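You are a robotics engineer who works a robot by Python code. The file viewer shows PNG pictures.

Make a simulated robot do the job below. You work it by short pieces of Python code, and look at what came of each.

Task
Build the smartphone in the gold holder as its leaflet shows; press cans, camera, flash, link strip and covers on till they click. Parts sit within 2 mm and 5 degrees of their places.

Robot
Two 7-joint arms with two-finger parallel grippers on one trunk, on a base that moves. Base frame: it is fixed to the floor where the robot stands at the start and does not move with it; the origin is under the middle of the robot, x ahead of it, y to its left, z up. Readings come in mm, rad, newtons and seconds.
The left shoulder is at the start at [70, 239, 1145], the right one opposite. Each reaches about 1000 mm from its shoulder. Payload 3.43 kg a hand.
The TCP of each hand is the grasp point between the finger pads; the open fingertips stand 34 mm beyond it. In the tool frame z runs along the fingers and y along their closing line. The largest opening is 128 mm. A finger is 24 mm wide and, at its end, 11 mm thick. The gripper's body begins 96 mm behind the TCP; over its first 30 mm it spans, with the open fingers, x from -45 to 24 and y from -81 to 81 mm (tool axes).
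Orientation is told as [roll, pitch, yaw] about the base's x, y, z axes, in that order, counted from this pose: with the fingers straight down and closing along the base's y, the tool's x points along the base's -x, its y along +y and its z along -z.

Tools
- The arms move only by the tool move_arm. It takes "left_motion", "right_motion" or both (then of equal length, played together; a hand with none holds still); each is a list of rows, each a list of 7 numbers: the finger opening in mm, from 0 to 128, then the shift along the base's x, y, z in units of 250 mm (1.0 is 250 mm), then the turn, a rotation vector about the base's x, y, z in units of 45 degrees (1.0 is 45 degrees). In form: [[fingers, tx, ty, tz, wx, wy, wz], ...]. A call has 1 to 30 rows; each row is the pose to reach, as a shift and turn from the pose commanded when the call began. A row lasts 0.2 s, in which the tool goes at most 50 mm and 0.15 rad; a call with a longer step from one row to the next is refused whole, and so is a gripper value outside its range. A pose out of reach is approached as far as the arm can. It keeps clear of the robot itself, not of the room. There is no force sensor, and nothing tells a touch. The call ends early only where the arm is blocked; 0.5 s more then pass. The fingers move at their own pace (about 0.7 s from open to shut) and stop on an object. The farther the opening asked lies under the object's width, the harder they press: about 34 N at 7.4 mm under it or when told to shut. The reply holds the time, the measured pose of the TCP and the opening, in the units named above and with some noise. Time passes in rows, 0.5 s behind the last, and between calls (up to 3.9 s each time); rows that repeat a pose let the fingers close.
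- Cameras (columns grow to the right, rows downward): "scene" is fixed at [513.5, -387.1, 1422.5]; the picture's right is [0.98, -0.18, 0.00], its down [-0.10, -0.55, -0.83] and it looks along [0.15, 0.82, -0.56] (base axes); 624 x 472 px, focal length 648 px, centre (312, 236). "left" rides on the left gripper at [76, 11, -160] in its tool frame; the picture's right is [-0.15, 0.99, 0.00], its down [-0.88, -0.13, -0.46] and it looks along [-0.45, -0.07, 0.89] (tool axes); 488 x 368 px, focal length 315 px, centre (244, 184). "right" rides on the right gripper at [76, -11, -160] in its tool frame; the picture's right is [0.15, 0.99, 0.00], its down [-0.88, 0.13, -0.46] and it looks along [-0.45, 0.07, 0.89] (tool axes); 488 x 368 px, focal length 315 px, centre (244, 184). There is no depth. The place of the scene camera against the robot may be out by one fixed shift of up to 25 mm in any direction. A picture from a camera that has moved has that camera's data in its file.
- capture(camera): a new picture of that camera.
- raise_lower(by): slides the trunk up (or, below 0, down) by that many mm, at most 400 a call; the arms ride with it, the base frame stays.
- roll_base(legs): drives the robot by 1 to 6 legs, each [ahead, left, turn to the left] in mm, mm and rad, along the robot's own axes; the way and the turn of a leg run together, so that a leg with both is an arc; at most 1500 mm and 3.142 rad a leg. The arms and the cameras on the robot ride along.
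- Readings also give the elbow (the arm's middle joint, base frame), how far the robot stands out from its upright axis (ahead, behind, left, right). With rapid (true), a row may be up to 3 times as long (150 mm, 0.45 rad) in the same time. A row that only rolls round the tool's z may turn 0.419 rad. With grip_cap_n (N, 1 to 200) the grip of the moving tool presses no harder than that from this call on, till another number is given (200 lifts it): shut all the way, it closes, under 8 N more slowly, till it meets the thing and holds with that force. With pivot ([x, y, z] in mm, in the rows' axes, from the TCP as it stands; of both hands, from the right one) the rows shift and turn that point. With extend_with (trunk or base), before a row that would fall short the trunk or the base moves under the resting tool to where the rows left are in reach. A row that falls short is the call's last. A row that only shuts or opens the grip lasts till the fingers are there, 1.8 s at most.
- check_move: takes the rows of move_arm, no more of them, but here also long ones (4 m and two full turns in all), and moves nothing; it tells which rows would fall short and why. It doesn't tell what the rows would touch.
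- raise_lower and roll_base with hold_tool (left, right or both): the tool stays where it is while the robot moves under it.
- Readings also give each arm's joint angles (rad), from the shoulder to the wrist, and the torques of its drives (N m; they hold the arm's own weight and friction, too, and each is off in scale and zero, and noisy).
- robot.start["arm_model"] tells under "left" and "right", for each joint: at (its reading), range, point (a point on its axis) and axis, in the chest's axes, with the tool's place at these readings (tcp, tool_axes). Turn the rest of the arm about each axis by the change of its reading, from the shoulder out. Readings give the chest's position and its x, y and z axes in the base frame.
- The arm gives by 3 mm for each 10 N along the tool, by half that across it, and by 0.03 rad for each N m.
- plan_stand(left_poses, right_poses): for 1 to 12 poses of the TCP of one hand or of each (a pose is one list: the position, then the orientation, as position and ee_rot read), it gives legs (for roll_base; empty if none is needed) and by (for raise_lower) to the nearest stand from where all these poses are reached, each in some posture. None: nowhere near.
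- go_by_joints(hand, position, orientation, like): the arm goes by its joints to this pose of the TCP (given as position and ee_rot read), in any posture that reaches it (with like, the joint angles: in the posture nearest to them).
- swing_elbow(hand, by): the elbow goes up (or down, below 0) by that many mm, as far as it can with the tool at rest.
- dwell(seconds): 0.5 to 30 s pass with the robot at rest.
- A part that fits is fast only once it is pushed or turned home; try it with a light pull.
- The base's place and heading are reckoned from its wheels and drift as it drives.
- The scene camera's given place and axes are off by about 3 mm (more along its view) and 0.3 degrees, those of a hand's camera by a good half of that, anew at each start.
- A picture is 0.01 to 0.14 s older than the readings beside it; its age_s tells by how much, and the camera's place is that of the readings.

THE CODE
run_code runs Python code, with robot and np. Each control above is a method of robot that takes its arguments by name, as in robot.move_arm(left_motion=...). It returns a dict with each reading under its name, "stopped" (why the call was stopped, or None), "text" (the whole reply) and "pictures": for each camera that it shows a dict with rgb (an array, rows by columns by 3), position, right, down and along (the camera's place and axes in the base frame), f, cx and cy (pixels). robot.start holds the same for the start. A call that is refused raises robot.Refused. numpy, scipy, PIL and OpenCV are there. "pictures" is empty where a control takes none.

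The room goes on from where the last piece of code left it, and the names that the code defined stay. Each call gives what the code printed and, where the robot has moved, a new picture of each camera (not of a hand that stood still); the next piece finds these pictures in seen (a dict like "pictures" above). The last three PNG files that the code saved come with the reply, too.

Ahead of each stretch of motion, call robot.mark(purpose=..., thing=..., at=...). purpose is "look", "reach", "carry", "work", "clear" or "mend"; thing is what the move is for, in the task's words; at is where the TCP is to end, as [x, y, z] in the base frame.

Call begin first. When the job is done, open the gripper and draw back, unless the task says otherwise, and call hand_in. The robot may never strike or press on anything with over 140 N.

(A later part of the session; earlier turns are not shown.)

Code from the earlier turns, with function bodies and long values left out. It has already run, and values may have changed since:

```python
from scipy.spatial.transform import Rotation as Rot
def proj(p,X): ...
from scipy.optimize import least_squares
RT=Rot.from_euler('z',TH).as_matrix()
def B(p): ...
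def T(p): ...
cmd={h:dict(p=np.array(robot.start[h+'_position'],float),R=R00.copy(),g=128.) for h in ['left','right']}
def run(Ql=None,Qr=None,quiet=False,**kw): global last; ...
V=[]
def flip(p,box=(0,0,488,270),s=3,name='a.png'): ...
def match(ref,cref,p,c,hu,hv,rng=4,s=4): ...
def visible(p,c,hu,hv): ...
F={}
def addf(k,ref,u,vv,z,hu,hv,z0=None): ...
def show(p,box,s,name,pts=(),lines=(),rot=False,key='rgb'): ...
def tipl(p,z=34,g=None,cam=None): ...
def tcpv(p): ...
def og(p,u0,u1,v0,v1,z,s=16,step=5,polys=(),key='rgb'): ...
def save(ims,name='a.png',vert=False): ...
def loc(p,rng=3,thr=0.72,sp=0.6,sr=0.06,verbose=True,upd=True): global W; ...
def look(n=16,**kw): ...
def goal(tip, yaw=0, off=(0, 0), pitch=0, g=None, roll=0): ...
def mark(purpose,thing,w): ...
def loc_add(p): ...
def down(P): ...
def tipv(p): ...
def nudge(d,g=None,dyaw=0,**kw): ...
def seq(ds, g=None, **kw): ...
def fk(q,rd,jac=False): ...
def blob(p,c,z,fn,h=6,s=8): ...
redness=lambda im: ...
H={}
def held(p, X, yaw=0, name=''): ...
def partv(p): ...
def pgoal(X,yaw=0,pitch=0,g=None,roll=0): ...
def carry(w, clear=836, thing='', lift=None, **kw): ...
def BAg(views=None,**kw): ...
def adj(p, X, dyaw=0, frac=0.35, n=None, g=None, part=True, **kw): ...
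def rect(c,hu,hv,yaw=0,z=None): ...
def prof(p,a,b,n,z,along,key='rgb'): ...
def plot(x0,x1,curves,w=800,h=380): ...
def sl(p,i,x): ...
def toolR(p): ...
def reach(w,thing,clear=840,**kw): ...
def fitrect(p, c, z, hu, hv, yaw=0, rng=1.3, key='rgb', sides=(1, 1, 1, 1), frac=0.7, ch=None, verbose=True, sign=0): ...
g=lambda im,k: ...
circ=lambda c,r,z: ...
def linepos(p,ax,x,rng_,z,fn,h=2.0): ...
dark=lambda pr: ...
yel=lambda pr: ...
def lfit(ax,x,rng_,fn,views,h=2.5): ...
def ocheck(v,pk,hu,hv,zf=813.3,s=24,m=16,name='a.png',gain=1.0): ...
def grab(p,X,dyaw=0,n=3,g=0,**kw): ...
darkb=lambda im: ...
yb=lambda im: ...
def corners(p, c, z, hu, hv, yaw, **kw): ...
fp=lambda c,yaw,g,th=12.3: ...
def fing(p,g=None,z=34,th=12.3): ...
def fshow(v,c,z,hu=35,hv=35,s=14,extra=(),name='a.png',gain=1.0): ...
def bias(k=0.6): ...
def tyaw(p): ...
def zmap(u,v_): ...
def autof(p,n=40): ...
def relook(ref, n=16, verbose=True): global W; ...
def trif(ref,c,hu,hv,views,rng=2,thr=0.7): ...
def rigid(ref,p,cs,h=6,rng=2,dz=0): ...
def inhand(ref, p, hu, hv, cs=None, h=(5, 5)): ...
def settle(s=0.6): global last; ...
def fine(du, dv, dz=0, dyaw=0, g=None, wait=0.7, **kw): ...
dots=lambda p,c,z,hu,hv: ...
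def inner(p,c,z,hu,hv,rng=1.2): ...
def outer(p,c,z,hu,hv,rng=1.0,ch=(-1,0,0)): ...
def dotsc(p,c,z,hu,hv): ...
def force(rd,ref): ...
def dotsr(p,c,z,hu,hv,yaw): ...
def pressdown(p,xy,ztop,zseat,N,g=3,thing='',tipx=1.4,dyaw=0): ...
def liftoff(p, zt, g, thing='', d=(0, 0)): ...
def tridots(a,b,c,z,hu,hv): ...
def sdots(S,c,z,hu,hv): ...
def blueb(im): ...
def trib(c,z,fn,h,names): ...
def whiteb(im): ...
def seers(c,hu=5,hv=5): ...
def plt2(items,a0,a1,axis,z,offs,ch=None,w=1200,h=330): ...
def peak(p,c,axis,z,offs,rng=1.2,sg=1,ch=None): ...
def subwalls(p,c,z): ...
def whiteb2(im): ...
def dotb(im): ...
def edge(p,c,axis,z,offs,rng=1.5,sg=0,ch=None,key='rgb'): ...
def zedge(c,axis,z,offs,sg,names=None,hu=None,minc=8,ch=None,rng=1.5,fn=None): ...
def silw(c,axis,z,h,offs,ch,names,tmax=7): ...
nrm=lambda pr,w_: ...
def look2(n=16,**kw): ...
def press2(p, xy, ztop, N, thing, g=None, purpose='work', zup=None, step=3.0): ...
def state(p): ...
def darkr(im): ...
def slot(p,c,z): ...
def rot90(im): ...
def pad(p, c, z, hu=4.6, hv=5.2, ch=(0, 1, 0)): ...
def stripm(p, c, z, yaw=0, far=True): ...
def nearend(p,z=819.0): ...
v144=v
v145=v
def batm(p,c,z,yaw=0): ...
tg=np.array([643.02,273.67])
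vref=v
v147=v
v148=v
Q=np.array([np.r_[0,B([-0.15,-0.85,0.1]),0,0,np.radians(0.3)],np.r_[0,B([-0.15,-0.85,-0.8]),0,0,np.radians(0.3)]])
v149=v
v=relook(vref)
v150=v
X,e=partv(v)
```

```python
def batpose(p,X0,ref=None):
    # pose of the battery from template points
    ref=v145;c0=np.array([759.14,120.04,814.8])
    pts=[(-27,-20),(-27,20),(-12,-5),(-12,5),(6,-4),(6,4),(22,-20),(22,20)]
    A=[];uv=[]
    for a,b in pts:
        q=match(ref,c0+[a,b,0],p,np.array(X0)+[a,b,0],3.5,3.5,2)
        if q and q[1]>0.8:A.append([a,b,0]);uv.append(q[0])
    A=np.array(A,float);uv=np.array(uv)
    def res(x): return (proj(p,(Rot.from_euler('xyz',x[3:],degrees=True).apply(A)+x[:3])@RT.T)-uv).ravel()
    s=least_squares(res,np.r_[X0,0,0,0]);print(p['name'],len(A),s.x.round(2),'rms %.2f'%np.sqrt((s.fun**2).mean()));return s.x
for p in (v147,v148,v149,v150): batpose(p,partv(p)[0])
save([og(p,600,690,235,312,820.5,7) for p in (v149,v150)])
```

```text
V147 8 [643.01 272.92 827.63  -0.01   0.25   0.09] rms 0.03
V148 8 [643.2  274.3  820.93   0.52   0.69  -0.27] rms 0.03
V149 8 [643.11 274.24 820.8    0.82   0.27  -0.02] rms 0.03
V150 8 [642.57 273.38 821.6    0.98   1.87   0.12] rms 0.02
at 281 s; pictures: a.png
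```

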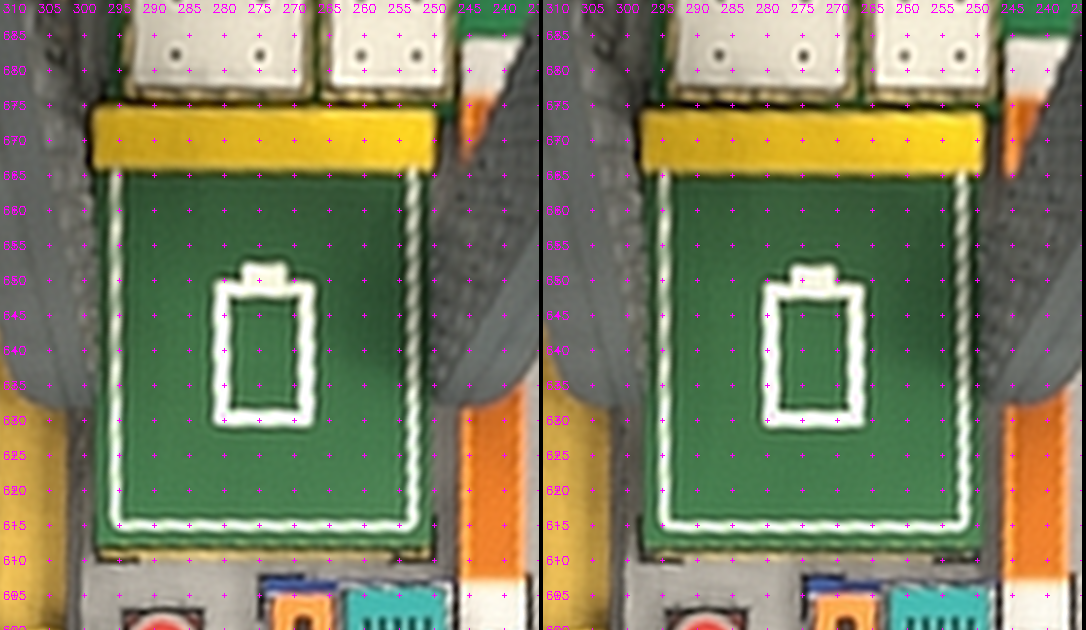

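```python
seq([[0.5,0.15,-0.3],[0.55,0.15,-1.6]]);settle(0.6)
v=relook(vref);v151=v
print(force(v['rd'],vref['rd']));x=batpose(v,partv(v)[0])
```

```text
V151 tip [644.54 273.18 819.42] W [-1.82 -1.44 -0.11] n 37 med err 0.10 gap 47.3 torq [21.23, 3.63, 11.07, 2.33, -0.08, 0.07, -0.05]
[-0.35  0.64  1.05]
V151 8 [643.15 273.33 820.43   0.28   1.29   0.09] rms 0.03
at 283 s; pictures: scene
```

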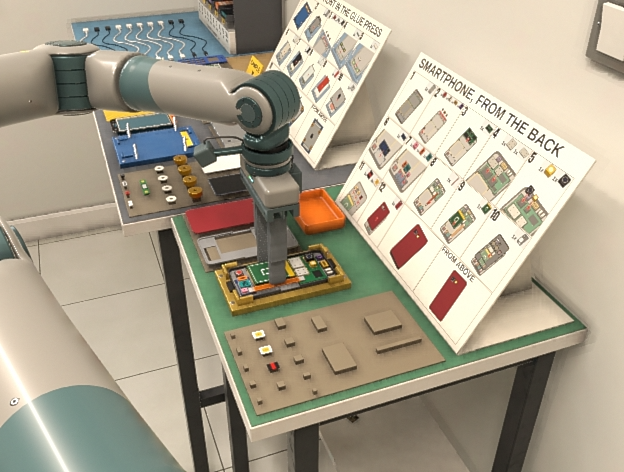

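```python
robot.mark(purpose='clear',thing='battery',at=B(tcpv(v)+[0,0,5]).tolist())
seq([[0,0,0,54]]);settle(0.5)
v=relook(vref);v152=v
x=batpose(v,(643,273.5,819.3))
ocheck(v,tg,31.2,24.2,818.8,s=10,m=12)
```

```text
V152 tip [645.   272.59 819.53] W [-1.6  -1.88  0.01] n 36 med err 0.10 gap 53.9 torq [21.0, 5.02, 10.92, 2.26, -0.12, -0.12, -0.05]
V152 8 [643.01 273.44 819.58   0.01   0.23   0.05] rms 0.02
part [644.07 272.7  820.56] ang [-0.03 -0.4   0.12] err [ 1.05 -0.97] torq [21.0, 5.02, 10.92, 2.26, -0.12, -0.12, -0.05]
at 284 s; pictures: scene, left, a.png
```

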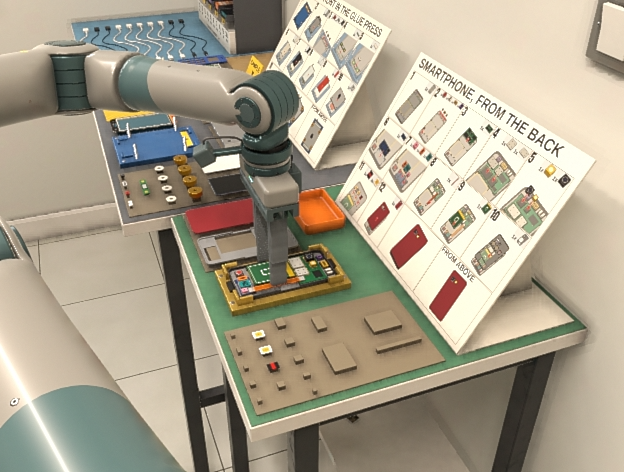

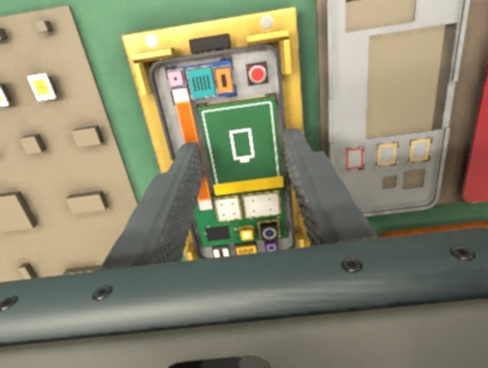

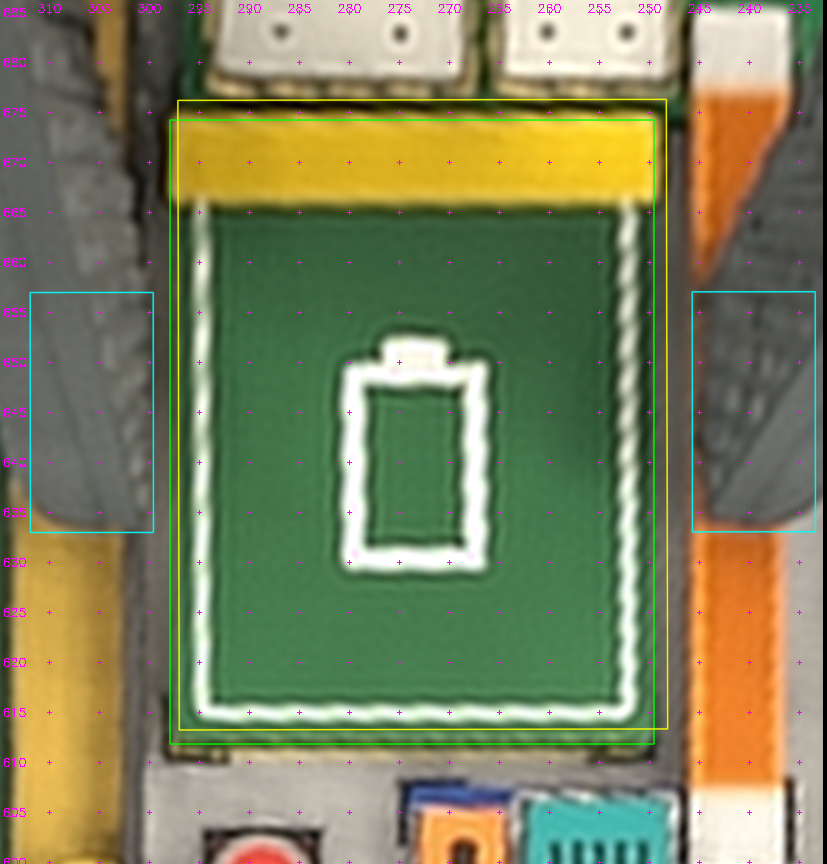

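```python
H.clear()
vv={p['name']:p for p in V if p is not None and 'name' in p and p.get('kind')!='S'}
save([og(vv[k],548,722,320,420,809.7,5.4,step=10) for k in ('V127','V147','V9')],'a.png')
save([og(vv[k],548,722,320,420,809.7,5.4,step=10) for k in ('V78','V105','V2')],'b.png')
```

```text
at 284 s; pictures: a.png, b.png
```

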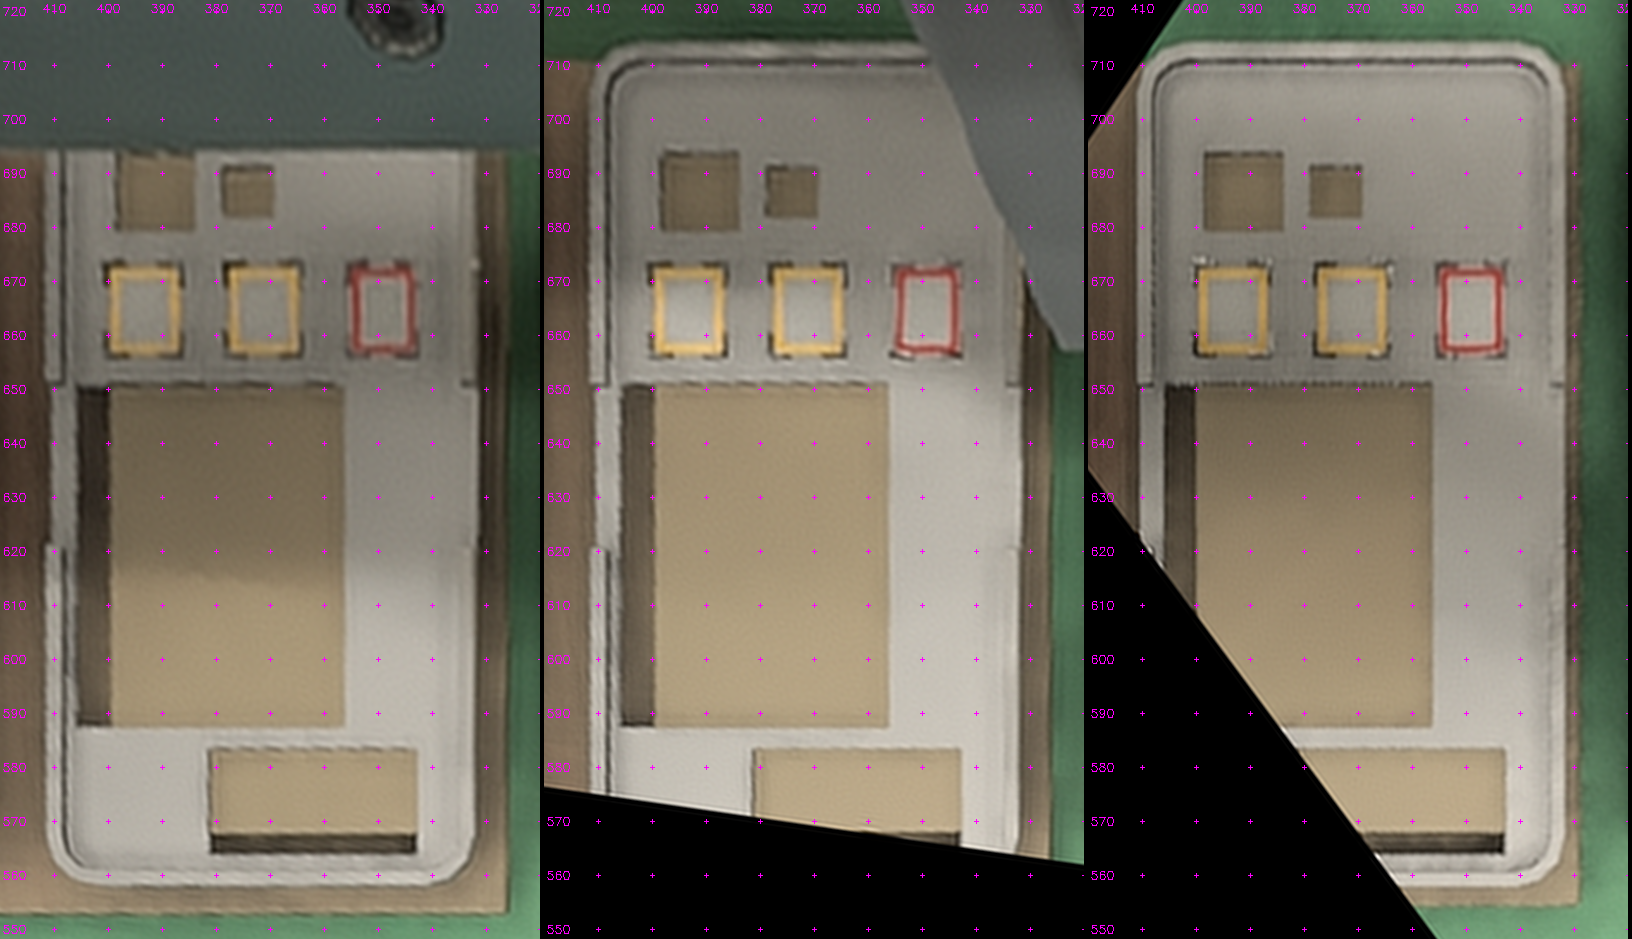

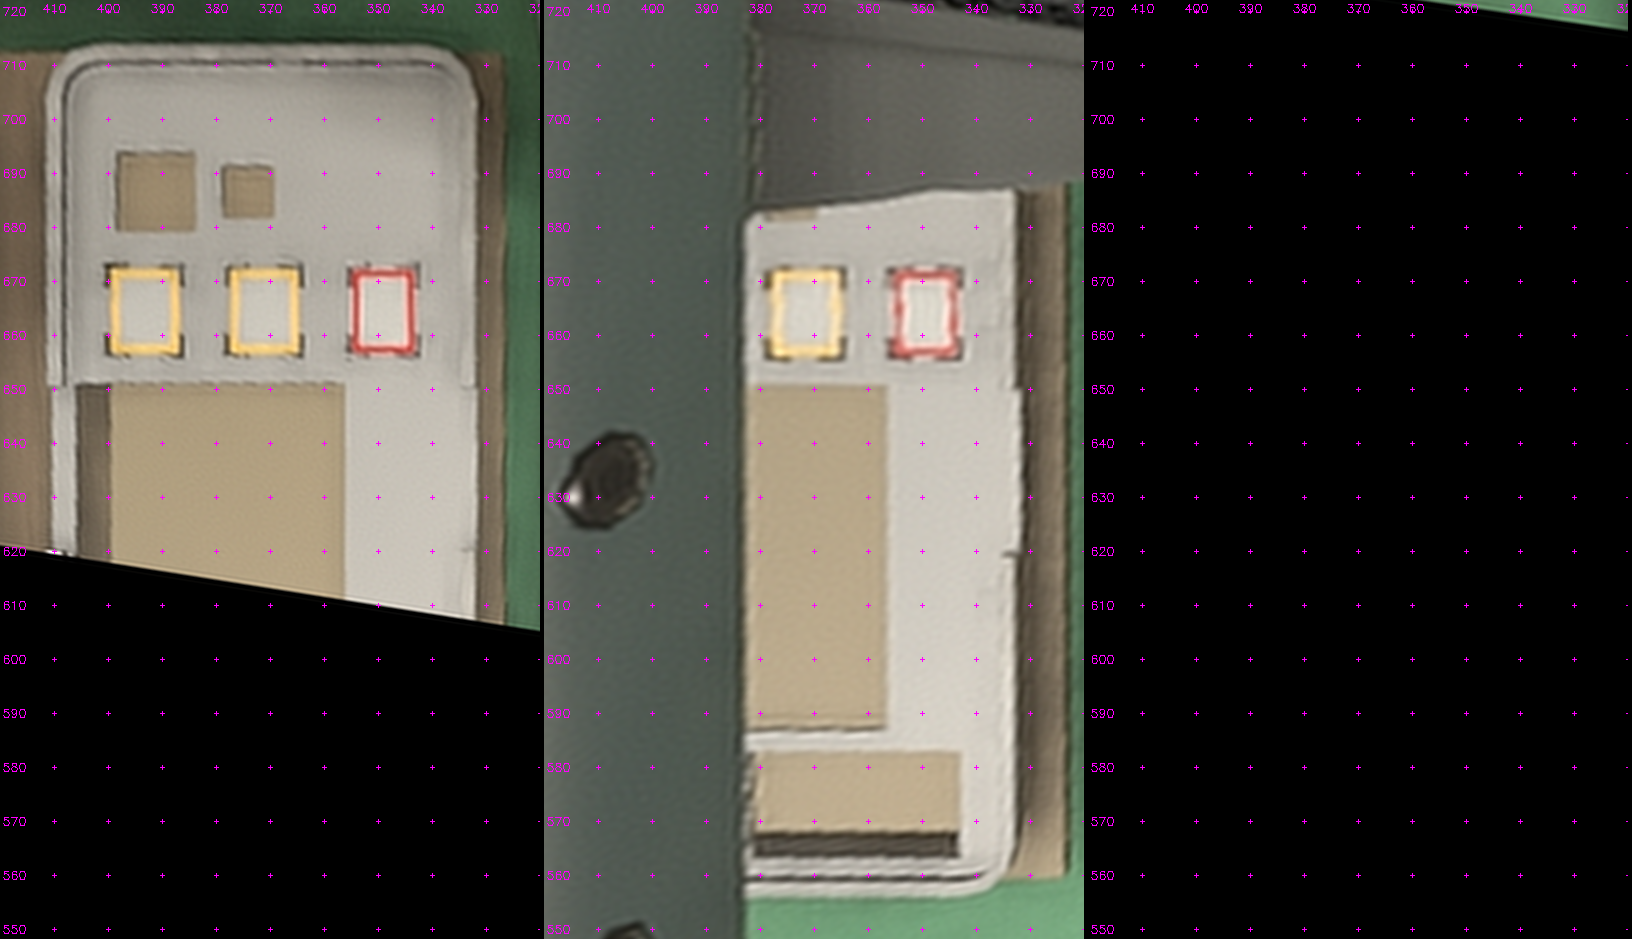

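```python
save([og(vv[k],590,680,300,445,809.7,5.4,step=10) for k in ('V147','V9')],'a.png')
def covm(p,c,z,yaw=0,verbose=True):
    # window edges of the mid cover, relative to its centre c
    R=Rot.from_euler('z',yaw,degrees=True).as_matrix()[:2,:2];c=np.array(c[:2]);o=np.linspace(-6,6,9);r={}
    for nm,(a,b,ax,sg) in dict(winR1=(-35,-15,'V',-1),winR2=(5,-15,'V',-1),winN=(-48.2,5,'U',-1),winF=(15.6,5,'U',1),left=(0,39,'V',-1),right=(0,-39,'V',1),winL=(0,34.8,'V',1)).items():
        cc=c+R@[a,b]
        if visible(p,np.r_[cc,z],*((2,6) if ax=='U' else (6,2))): r[nm]=round(edge(p,cc,ax,z,o,1.5,sg,(0,0,1))[0],2)
    print(p['name'],{k:float(x) for k,x in r.items()},T(p['position']).round())
for k in ('V9','V10','V127','V147','V152','V78','V105','V133'): covm(vv[k],(635.75,371.15),809.7)
```

```text
V9 {'winR1': 356.12, 'winR2': 356.12, 'winF': 651.33, 'left': 410.43, 'right': 331.69, 'winL': 405.94} [ 559.  349. 1019.]
V10 {'winR1': 355.88, 'winR2': 355.93, 'winF': 651.11, 'right': 331.53, 'winL': 405.63} [ 557.  347. 1012.]
V127 {'winR1': 356.12, 'winR2': 356.18, 'winN': 587.15, 'winF': 651.37, 'left': 410.47, 'right': 331.4, 'winL': 405.73} [ 522.  281. 1020.]
V147 {'winR1': 356.1, 'winR2': 356.01, 'winN': 587.1, 'winF': 651.37, 'left': 410.38, 'right': 331.48, 'winL': 405.91} [ 570.  286. 1021.]
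V152 {'winR1': 355.99, 'winR2': 356.04, 'winN': 587.09, 'winF': 651.37, 'left': 410.31, 'right': 331.56, 'winL': 405.83} [ 570.  285. 1013.]
V78 {'winR2': 356.04, 'winF': 651.32, 'left': 410.31, 'right': 331.6, 'winL': 405.9} [ 613.  295. 1018.]
V105 {'winR1': 356.35, 'winR2': 356.36, 'right': 331.57} [ 699.  210. 1021.]
V133 {'winR1': 356.09, 'winR2': 356.06, 'winN': 587.24, 'winF': 651.4, 'left': 410.41, 'right': 331.26, 'winL': 405.76} [ 526.  267. 1021.]
at 284 s; pictures: a.png
```

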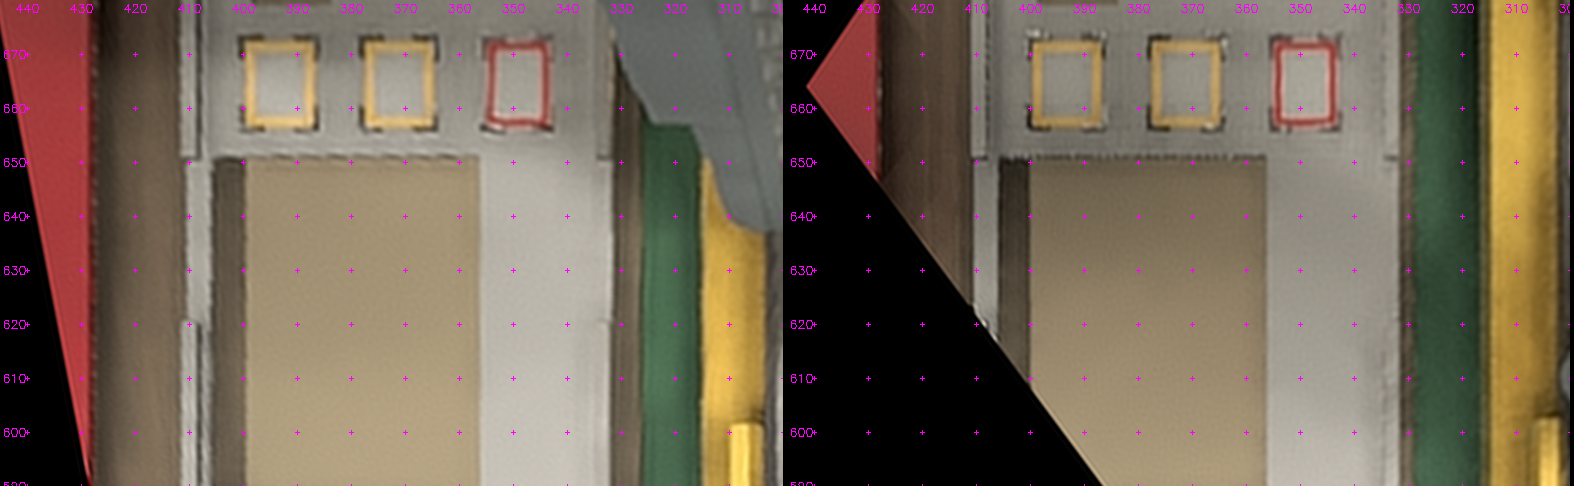

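```python
W0=np.array([-2.0,-0.3,0.0]);W=W0.copy()
w=goal([635.7,370.95,818.0],0,g=84)
Q=carry(w,838);mark('reach','mid cover',w);run(Q,quiet=True,grip_cap_n=200);settle(0.7)
v=look2();v153=v;vpre=v
covm(v,(635.75,370.95),809.7)
save([og(v,560,722,300,445,809.7,6,step=10,polys=down(fing(v)))]);flip(v,name='b.png')
```

```text
V153 tip [635.03 370.93 817.52] W [-2.68 -0.27 -0.48] dcam [0.47 0.78 1.69] [ 0.01 -0.01  0.  ] tcpread-vis [ 1.88  0.17 -0.22] rot [-0.08 -0.01  0.08] gap 83.7
    sdpk:0.05 simpk:0.07 flhole:0.20 screwL:0.28 holdNL:0.28 simpk2:0.13 simpk1:0.04 sdpk1:0.08 camhole:0.05
V153 {'winR1': 355.99, 'winR2': 355.95, 'winN': 587.08, 'winF': 651.38, 'left': 410.5, 'winL': 406.03} [ 560.  384. 1011.]
at 287 s; pictures: scene, left, a.png, b.png
```

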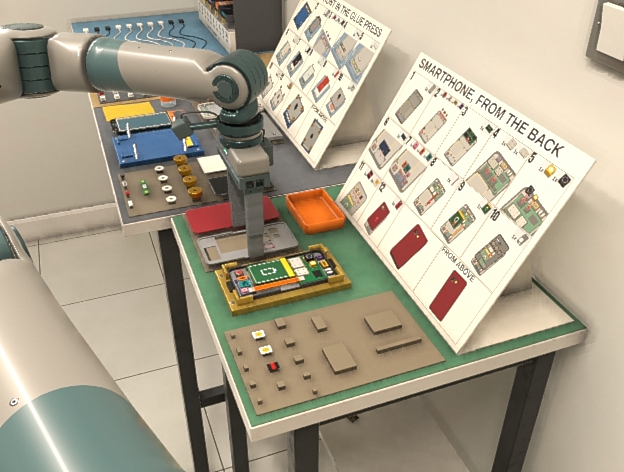

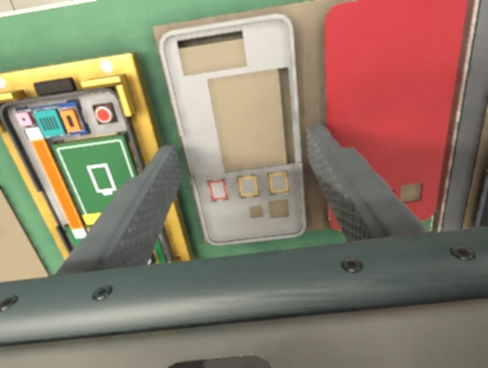

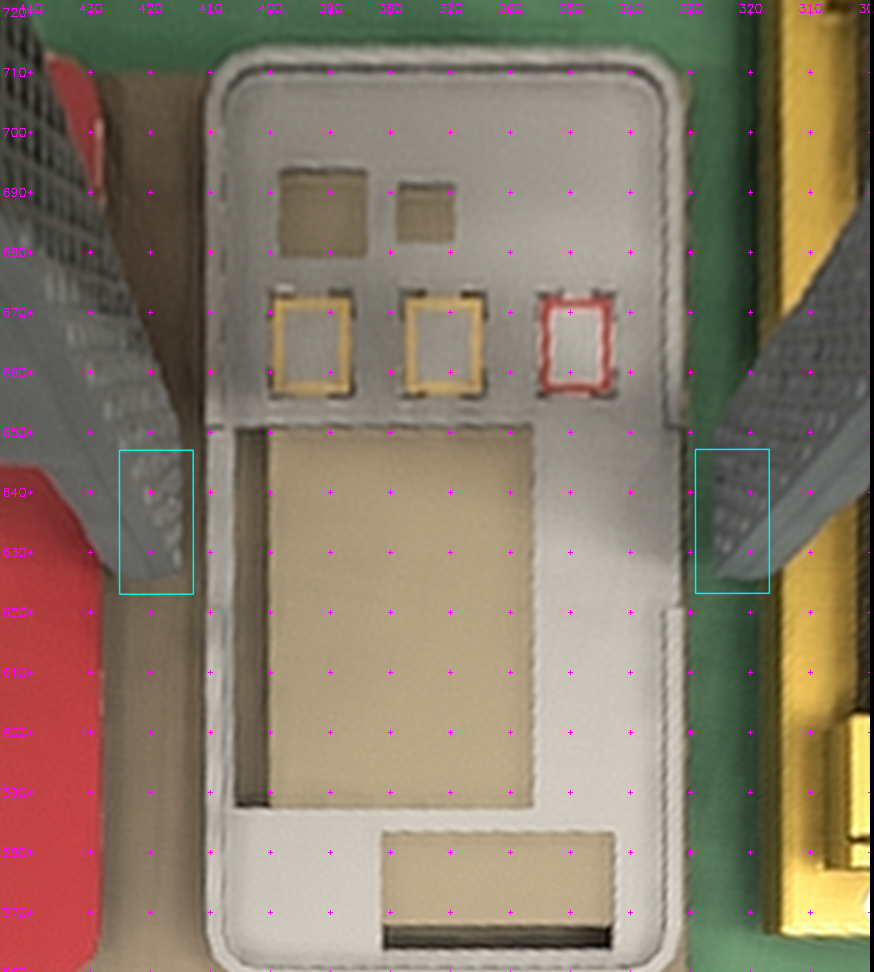

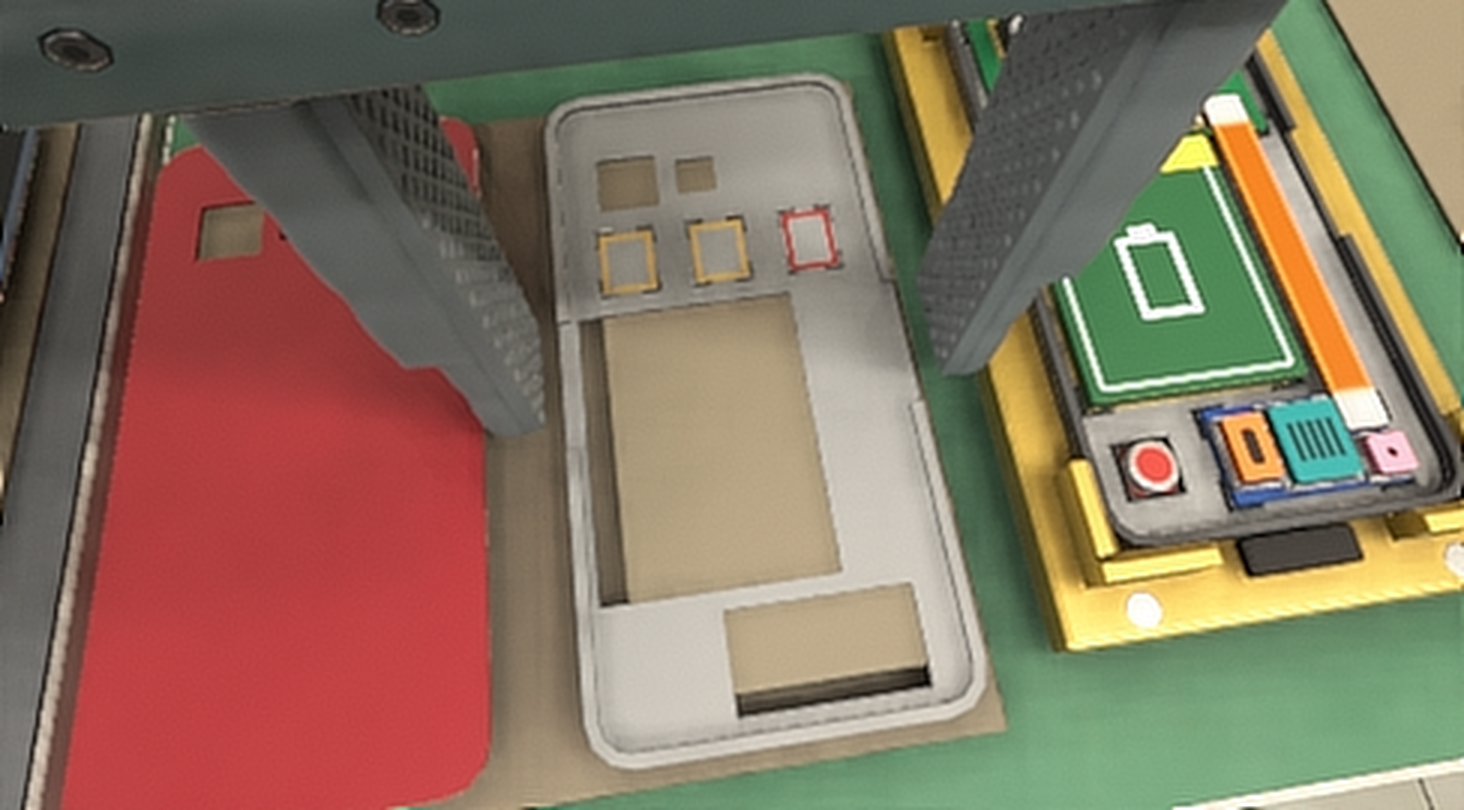

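```python
for nm,cc,hu,hv,ref in [('bat near-left',(616,294,819.6),3,3,v152),('bat near-right',(616,253,819.6),3,3,v152),('bat icon',(631,273.4,819.6),3.5,7,v152),('bat far-right',(666,252.5,819.6),3,2.5,v152),
   ('strip near',(607.8,240.9,817.7),3,3.5,v144),('strip far',(681,240.6,817.7),5.5,4.2,v144),('pink',(593.25,240.8,820.1),2.5,2.5,v152),('teal',(597.9,255.3,820.2),5,5,v152),('orange',(598.5,268.9,820.2),4.5,2,v152),('motor',(598.3,288.8,817.3),3.5,3.5,v152)]:
    print(nm,end=' ');r=trif(ref,np.array(cc,float),hu,hv,[v153],thr=0.5)
    if r is None: print()
save([og(v153,578,690,218,312,813.3,9),og(v152,578,690,218,312,813.3,9)])
```

```text
bat near-left [616.  294.  819.6] -> [616.34 294.06 818.28] [0.02, 0.02] ['V153']
bat near-right [616.  253.  819.6] -> [616.3  252.79 818.36] [0.0, 0.0] ['V153']
bat icon [631.  273.4 819.6] -> [631.4  273.32 818.35] [0.01, 0.01] ['V153']
bat far-right 
strip near [607.8 240.9 817.7] -> [607.76 240.91 817.91] [0.01, 0.01] ['V153']
strip far 
pink [593.2 240.8 820.1] -> [593.28 240.79 820.06] [0.03, 0.03] ['V153']
teal [597.9 255.3 820.2] -> [597.95 255.29 820.13] [0.04, 0.04] ['V153']
orange [598.5 268.9 820.2] -> [598.52 268.89 820.09] [0.0, 0.0] ['V153']
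motor [598.3 288.8 817.3] -> [598.32 288.8  817.3 ] [0.02, 0.02] ['V153']
at 287 s; pictures: a.png
```

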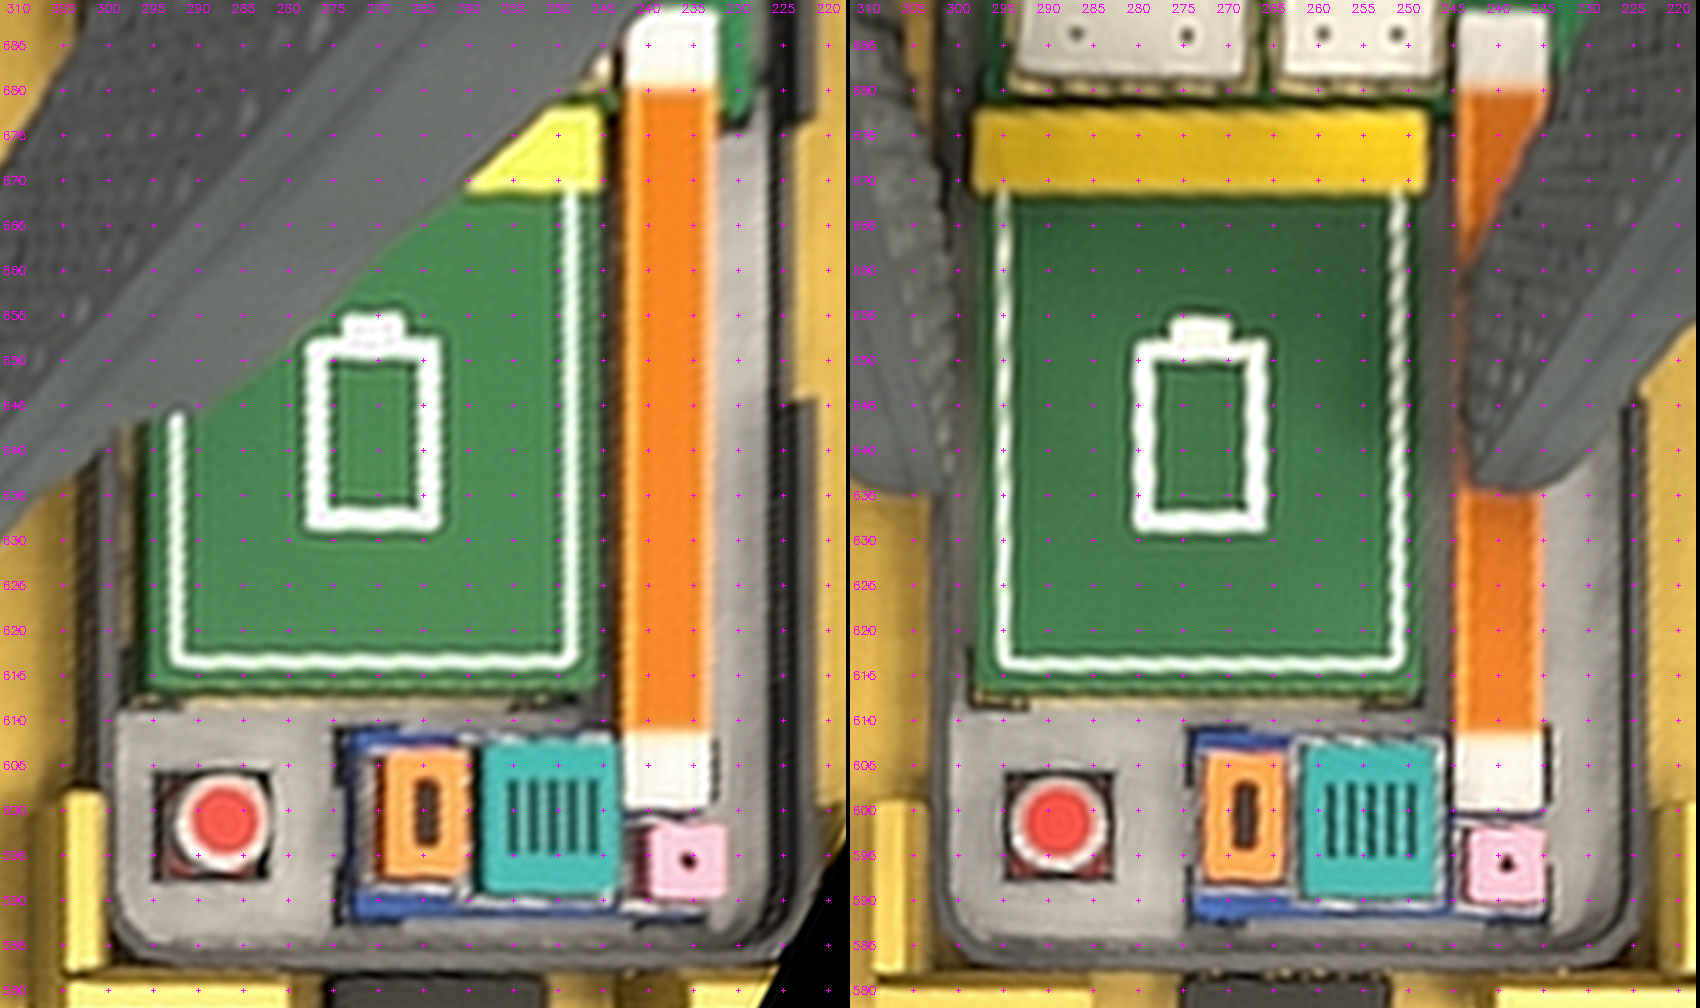

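```python
print('battery far edge',edge(v153,(674.6,252),'U',818.35,[-1,0,1],1.5,-1,(1,0,0)),edge(v152,(674.6,270),'U',818.35,np.linspace(-8,8,9),1.5,-1,(1,0,0)))
print('strip far',[edge(p,(677.5,240.6),'U',817.9,[-2,0,2],1.5,1,(0,1,0))[0] for p in (v153,v144)],[(edge(p,(682,245.2),'V',817.9,[-2,0,2],1.5,-1,(0,0,1))[0],edge(p,(682,235.8),'V',817.9,[-2,0,2],1.5,1,(0,0,1))[0]) for p in (v153,v144)])
X=np.array([635.7,370.97,807.7])+bias(0.5)
robot.mark(purpose='reach',thing='mid cover',at=B(X+[0,0,34]).tolist())
r=grab(v,X,0,5,grip_cap_n=16);settle(0.7)
for k in ('sdpk','simpk','flhole','simpk1','simpk2','sdpk1','camhole'):F[k]['alive']=False
held(v,[635.75,370.97,809.7+(tipv(v)[2]-807.7)],0);H['size']=(77,39)
v=relook(v153);v154=v
C0=np.array([635.75,370.97,809.7])
CP=[(-71,9.5),(-71,-27),(-53,9.5),(-53,-27),(-48,-14.5),(-48,34),(15,-14.5),(15,34),(28.7,22.3),(28.7,0.1),(28.7,-22),(51,20.2),(51,3)]
def covpose(p,X0,ref=None,pts=CP,c0=C0,rng=2,h=5,verbose=True):
    ref=ref or v153;A=[];uv=[]
    for a,b in pts:
        hh=h if a!=28.7 else 8
        q=match(ref,c0+[a,b,0],p,np.array(X0)+[a,b,0],hh,hh,rng)
        if q and q[1]>0.75:A.append([a,b,0]);uv.append(q[0])
    A=np.array(A,float);uv=np.array(uv)
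    def res(x): return (proj(p,(Rot.from_euler('xyz',x[3:],degrees=True).apply(A)+x[:3])@RT.T)-uv).ravel()
    s=least_squares(res,np.r_[X0,0,0,0],loss='soft_l1',f_scale=0.1);print(p['name'],len(A),s.x.round(2),'rms %.2f'%np.sqrt((s.fun**2).mean()));return s.x
x=covpose(v,C0)
save([og(v,555,722,300,445,809.7,6,step=10,polys=down(fing(v)))])
```

```text
battery far edge (np.float64(675.0264498703966), np.float64(187.6263427734375)) (np.float64(675.142007152893), np.float64(161.31988525390625))
strip far [np.float64(677.3143921004166), np.float64(677.2170641165972)] [(np.float64(245.63128450805524), np.float64(235.9184964122545)), (np.float64(245.4024138830154), np.float64(235.63387648150362))]
in hand at [-0.72  0.04 32.  ]
V154 tip [635.26 370.59 807.88] W [-2.72 -0.88 -0.06] n 37 med err 0.12 gap 77.0 torq [18.45, 6.49, 11.13, 1.96, -0.09, -0.11, -0.06]
V154 13 [636.1  370.64 810.48  -0.13   0.23   0.09] rms 0.12
at 290 s; pictures: scene, left, a.png
```

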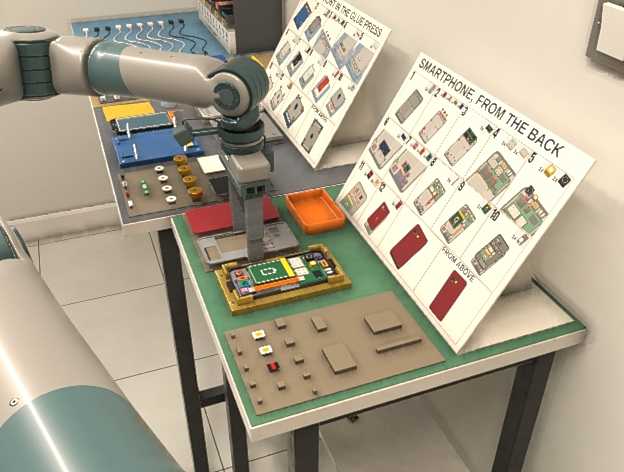

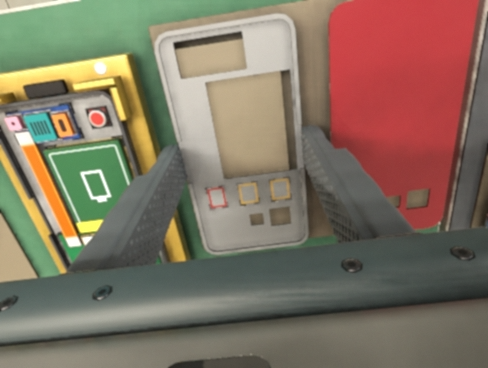

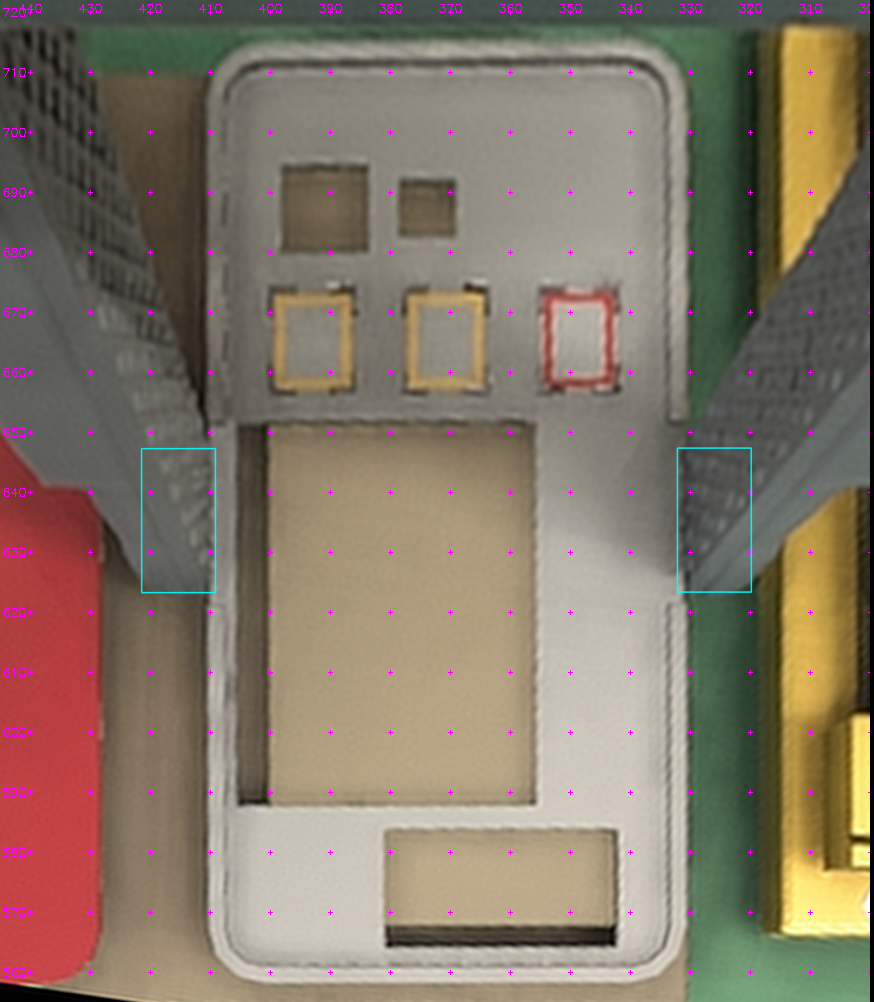

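```python
held(v,x[:3],x[5],'mid');H['size']=(77,39)
W0=np.array([-2.1,-1.0,-0.1]);W=W0.copy()
tg=np.array([659.65,263.65])
w=pgoal([tg[0],tg[1],829.0],0)
mark('carry','mid cover',w)
run(carry(w,840,lift=10),quiet=True);settle(0.7)
for k in ('b_chip','p_purple','p_white'):F[k]['alive']=False
v=look2();vref=v;v155=v
X,e=partv(v);print(X,e);x=covpose(v,X)
save([og(v,570,750,205,322,X[2],5.5,step=10,polys=down(fing(v)))]);flip(v,name='b.png')
```

```text
in hand at [-0.83  0.06 31.4 ]
V155 tip [657.9  263.65 827.28] W [-3.09 -0.76  0.78] dcam [-0.42  0.79  0.35] [0.01 0.   0.04] tcpread-vis [2.37 0.38 1.52] rot [-0.3  -0.12  0.  ] gap 77.0
    sim1:0.30 screwR:0.25
[658.73 263.72 829.88] [-0.58 -0.2   0.03]
V155 10 [658.79 263.77 829.62  -0.75  -0.43   0.01] rms 0.28
at 292 s; pictures: scene, left, a.png, b.png
```

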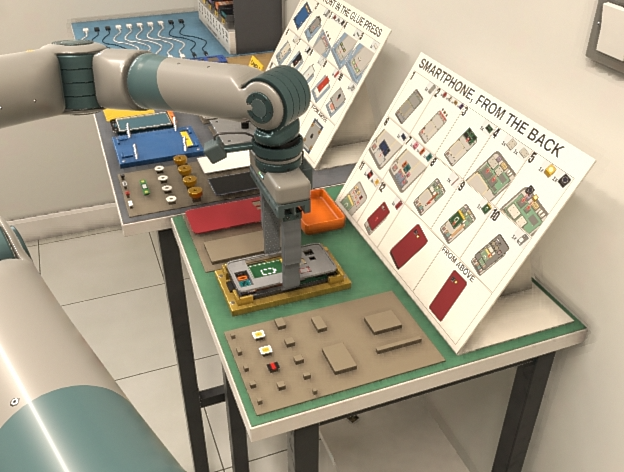

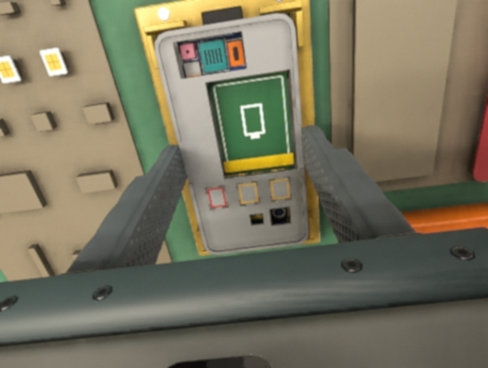

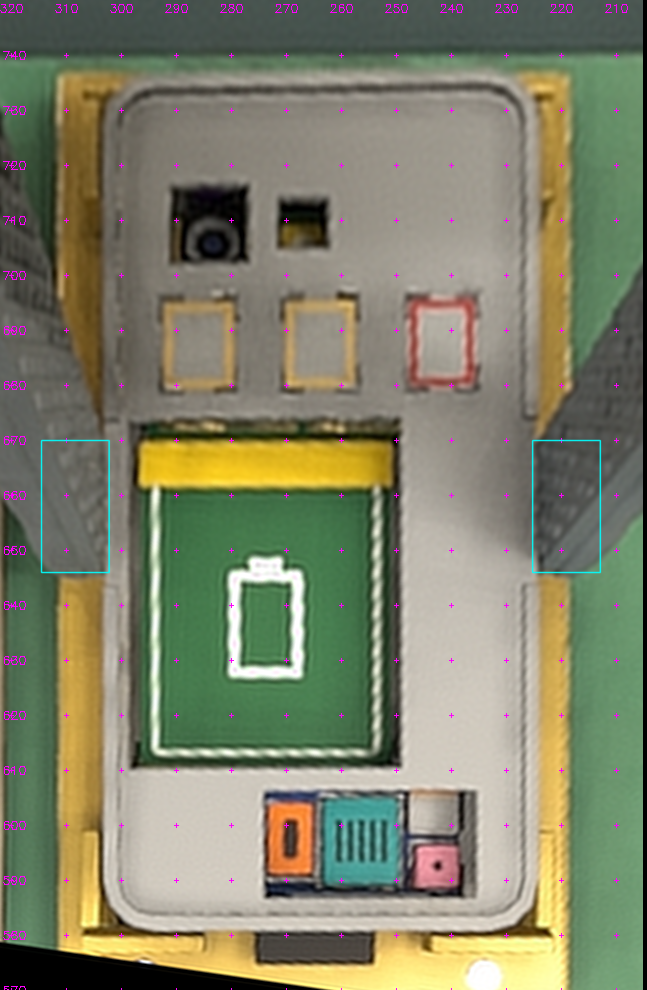

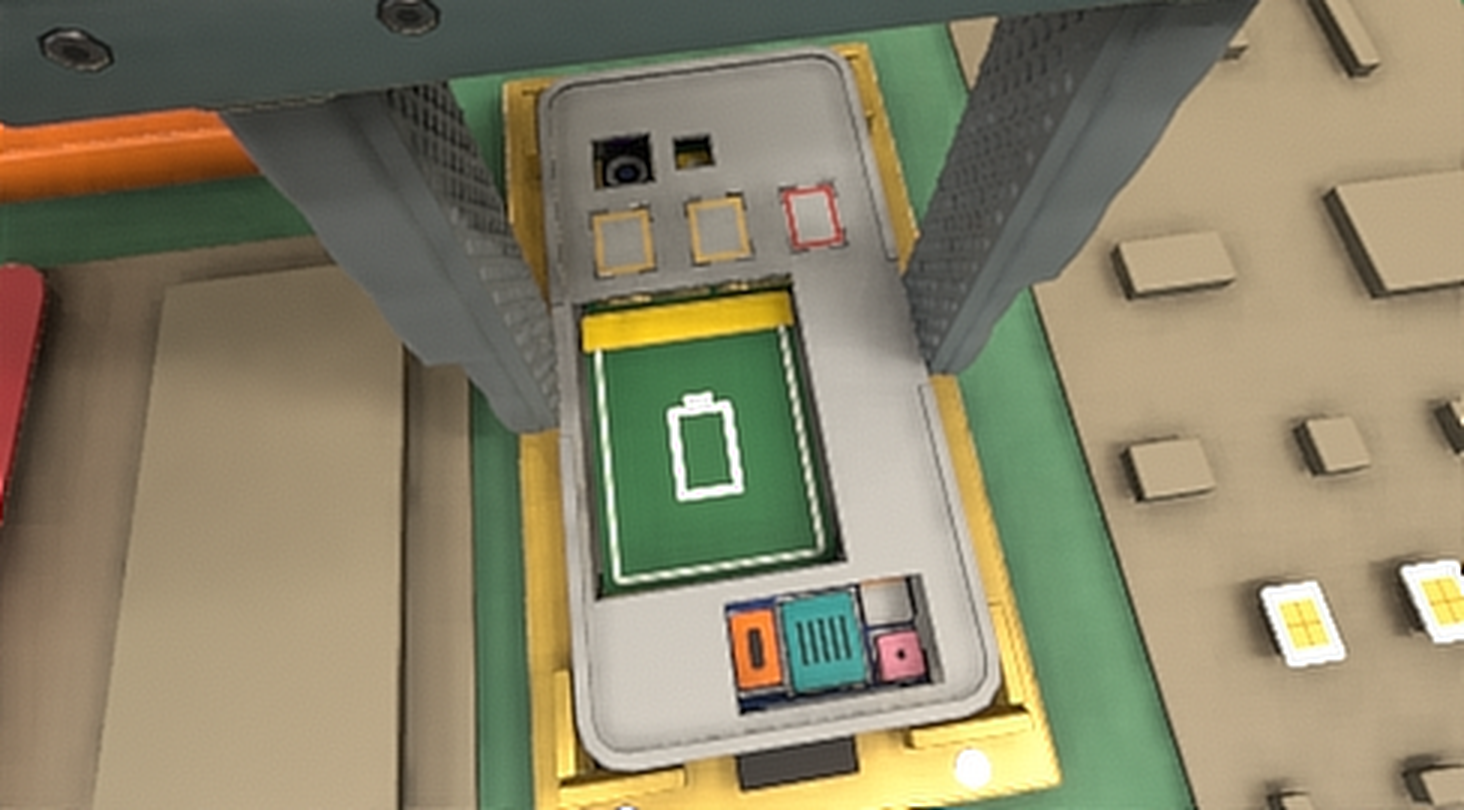

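```python
addf('w_pink',v152,593.28,240.79,820.06,2.5,2.5);addf('w_teal',v152,597.95,255.29,820.13,5,5);addf('w_orange',v152,598.52,268.89,820.09,4.5,2)
addf('w_icon',v153,640,273.32,818.35,12,8)
addf('st_canL',v147,623.7,168.4,808.6,7,9);addf('st_sub',v144,674.2,160,808.6,9,5);addf('st_canS',v147,623.7,128.6,808.6,7,7)
addf('clampN',v152,577,274,813.5,4,4)
addf('w_cam',v152,710.45,283.45,821.85,3.5,3.5)
loc(v155,sp=1.5)
X,e=partv(v155);print(X,e);x=covpose(v155,X,pts=[(28.7,22.3),(28.7,0.1),(28.7,-22),(-70,33),(-70,-33),(-15,-37),(15,-37),(70,33),(70,-33)])
for p in (v153,v155):
    pass
covm(v155,X,X[2])
```

```text
V155 tip [657.95 263.6  827.19] W [-3.04 -0.82  0.69] dcam [-0.4   0.71  0.26] [ 0.02 -0.01  0.04] tcpread-vis [2.33 0.44 1.61] rot [-0.29 -0.13 -0.  ] gap 77.0
    sim1:0.22 screwR:0.36 w_pink:0.03 w_teal:0.18 w_orange:0.22 w_icon:0.07 st_canL:0.05 st_canS:0.06 clampN:0.38 w_cam:0.30
[658.78 263.67 829.8 ] [-0.57 -0.21  0.02]
V155 7 [658.95 263.62 829.57  -1.    -0.21   0.08] rms 0.06
V155 {'winR1': 249.03, 'winR2': 249.23, 'winN': 610.38, 'winF': 673.99, 'winL': 298.42} [ 583.  277. 1021.]
at 292 s; pictures: none, as the robot has not moved
```

```python
def adj3(p,X,rv,n=4,frac=0.5,cur=None):
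    # shift the held part to X and turn it by rv (degrees, table axes) about itself
    cur=partv(p)[0] if cur is None else np.array(cur);d=np.array(X,float)-cur;tc=tcpv(p);r=np.radians(rv)
    dt=d+(Rot.from_rotvec(r).as_matrix()-np.eye(3))@(tc-cur);Q=[]
    for i in range(1,n+1):
        t=i/n;a=min(1,t/frac);z=3*t*t-2*t**3
        Q.append(np.r_[cmd['left']['g'],B([dt[0]*a,dt[1]*a,dt[2]*z]),B(r*a)])
    return run(np.array(Q),None,quiet=True)
v=v155
adj3(v,np.r_[tg,824.0]+bias(0.5)+[-0.08,0,0],[0.55,0.1,0]);settle(0.6)
v=look2();v156=v
X,e=partv(v);print(X,e,force(v['rd'],vref['rd']))
CP2=[(28.7,22.3),(28.7,0.1),(28.7,-22),(-70,33),(-70,-33),(-15,-37),(15,-37),(70,33),(70,-33)]
x=covpose(v,X,pts=CP2)
save([og(v,570,750,205,322,X[2],5.5,step=10,polys=down(fing(v)))])
```

```text
V156 tip [659.09 263.42 821.01] W [-2.02 -1.16 -0.08] dcam [-0.34  0.73 -0.1 ] [0.02 0.01 0.02] tcpread-vis [ 2.81 -0.35 -0.11] rot [-0.18  0.22  0.04] gap 77.0
    sim1:0.17 screwR:0.18 w_pink:0.16 w_teal:0.07 w_orange:0.09 w_icon:0.07 st_canL:0.09 st_canS:0.17 w_cam:0.11
[659.93 263.46 823.61] [0.1  0.24 0.07] [ 0.07  0.01 -0.2 ]
V156 7 [660.15 263.45 823.65  -0.38   0.68   0.09] rms 0.13
at 294 s; pictures: scene, left, a.png
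```

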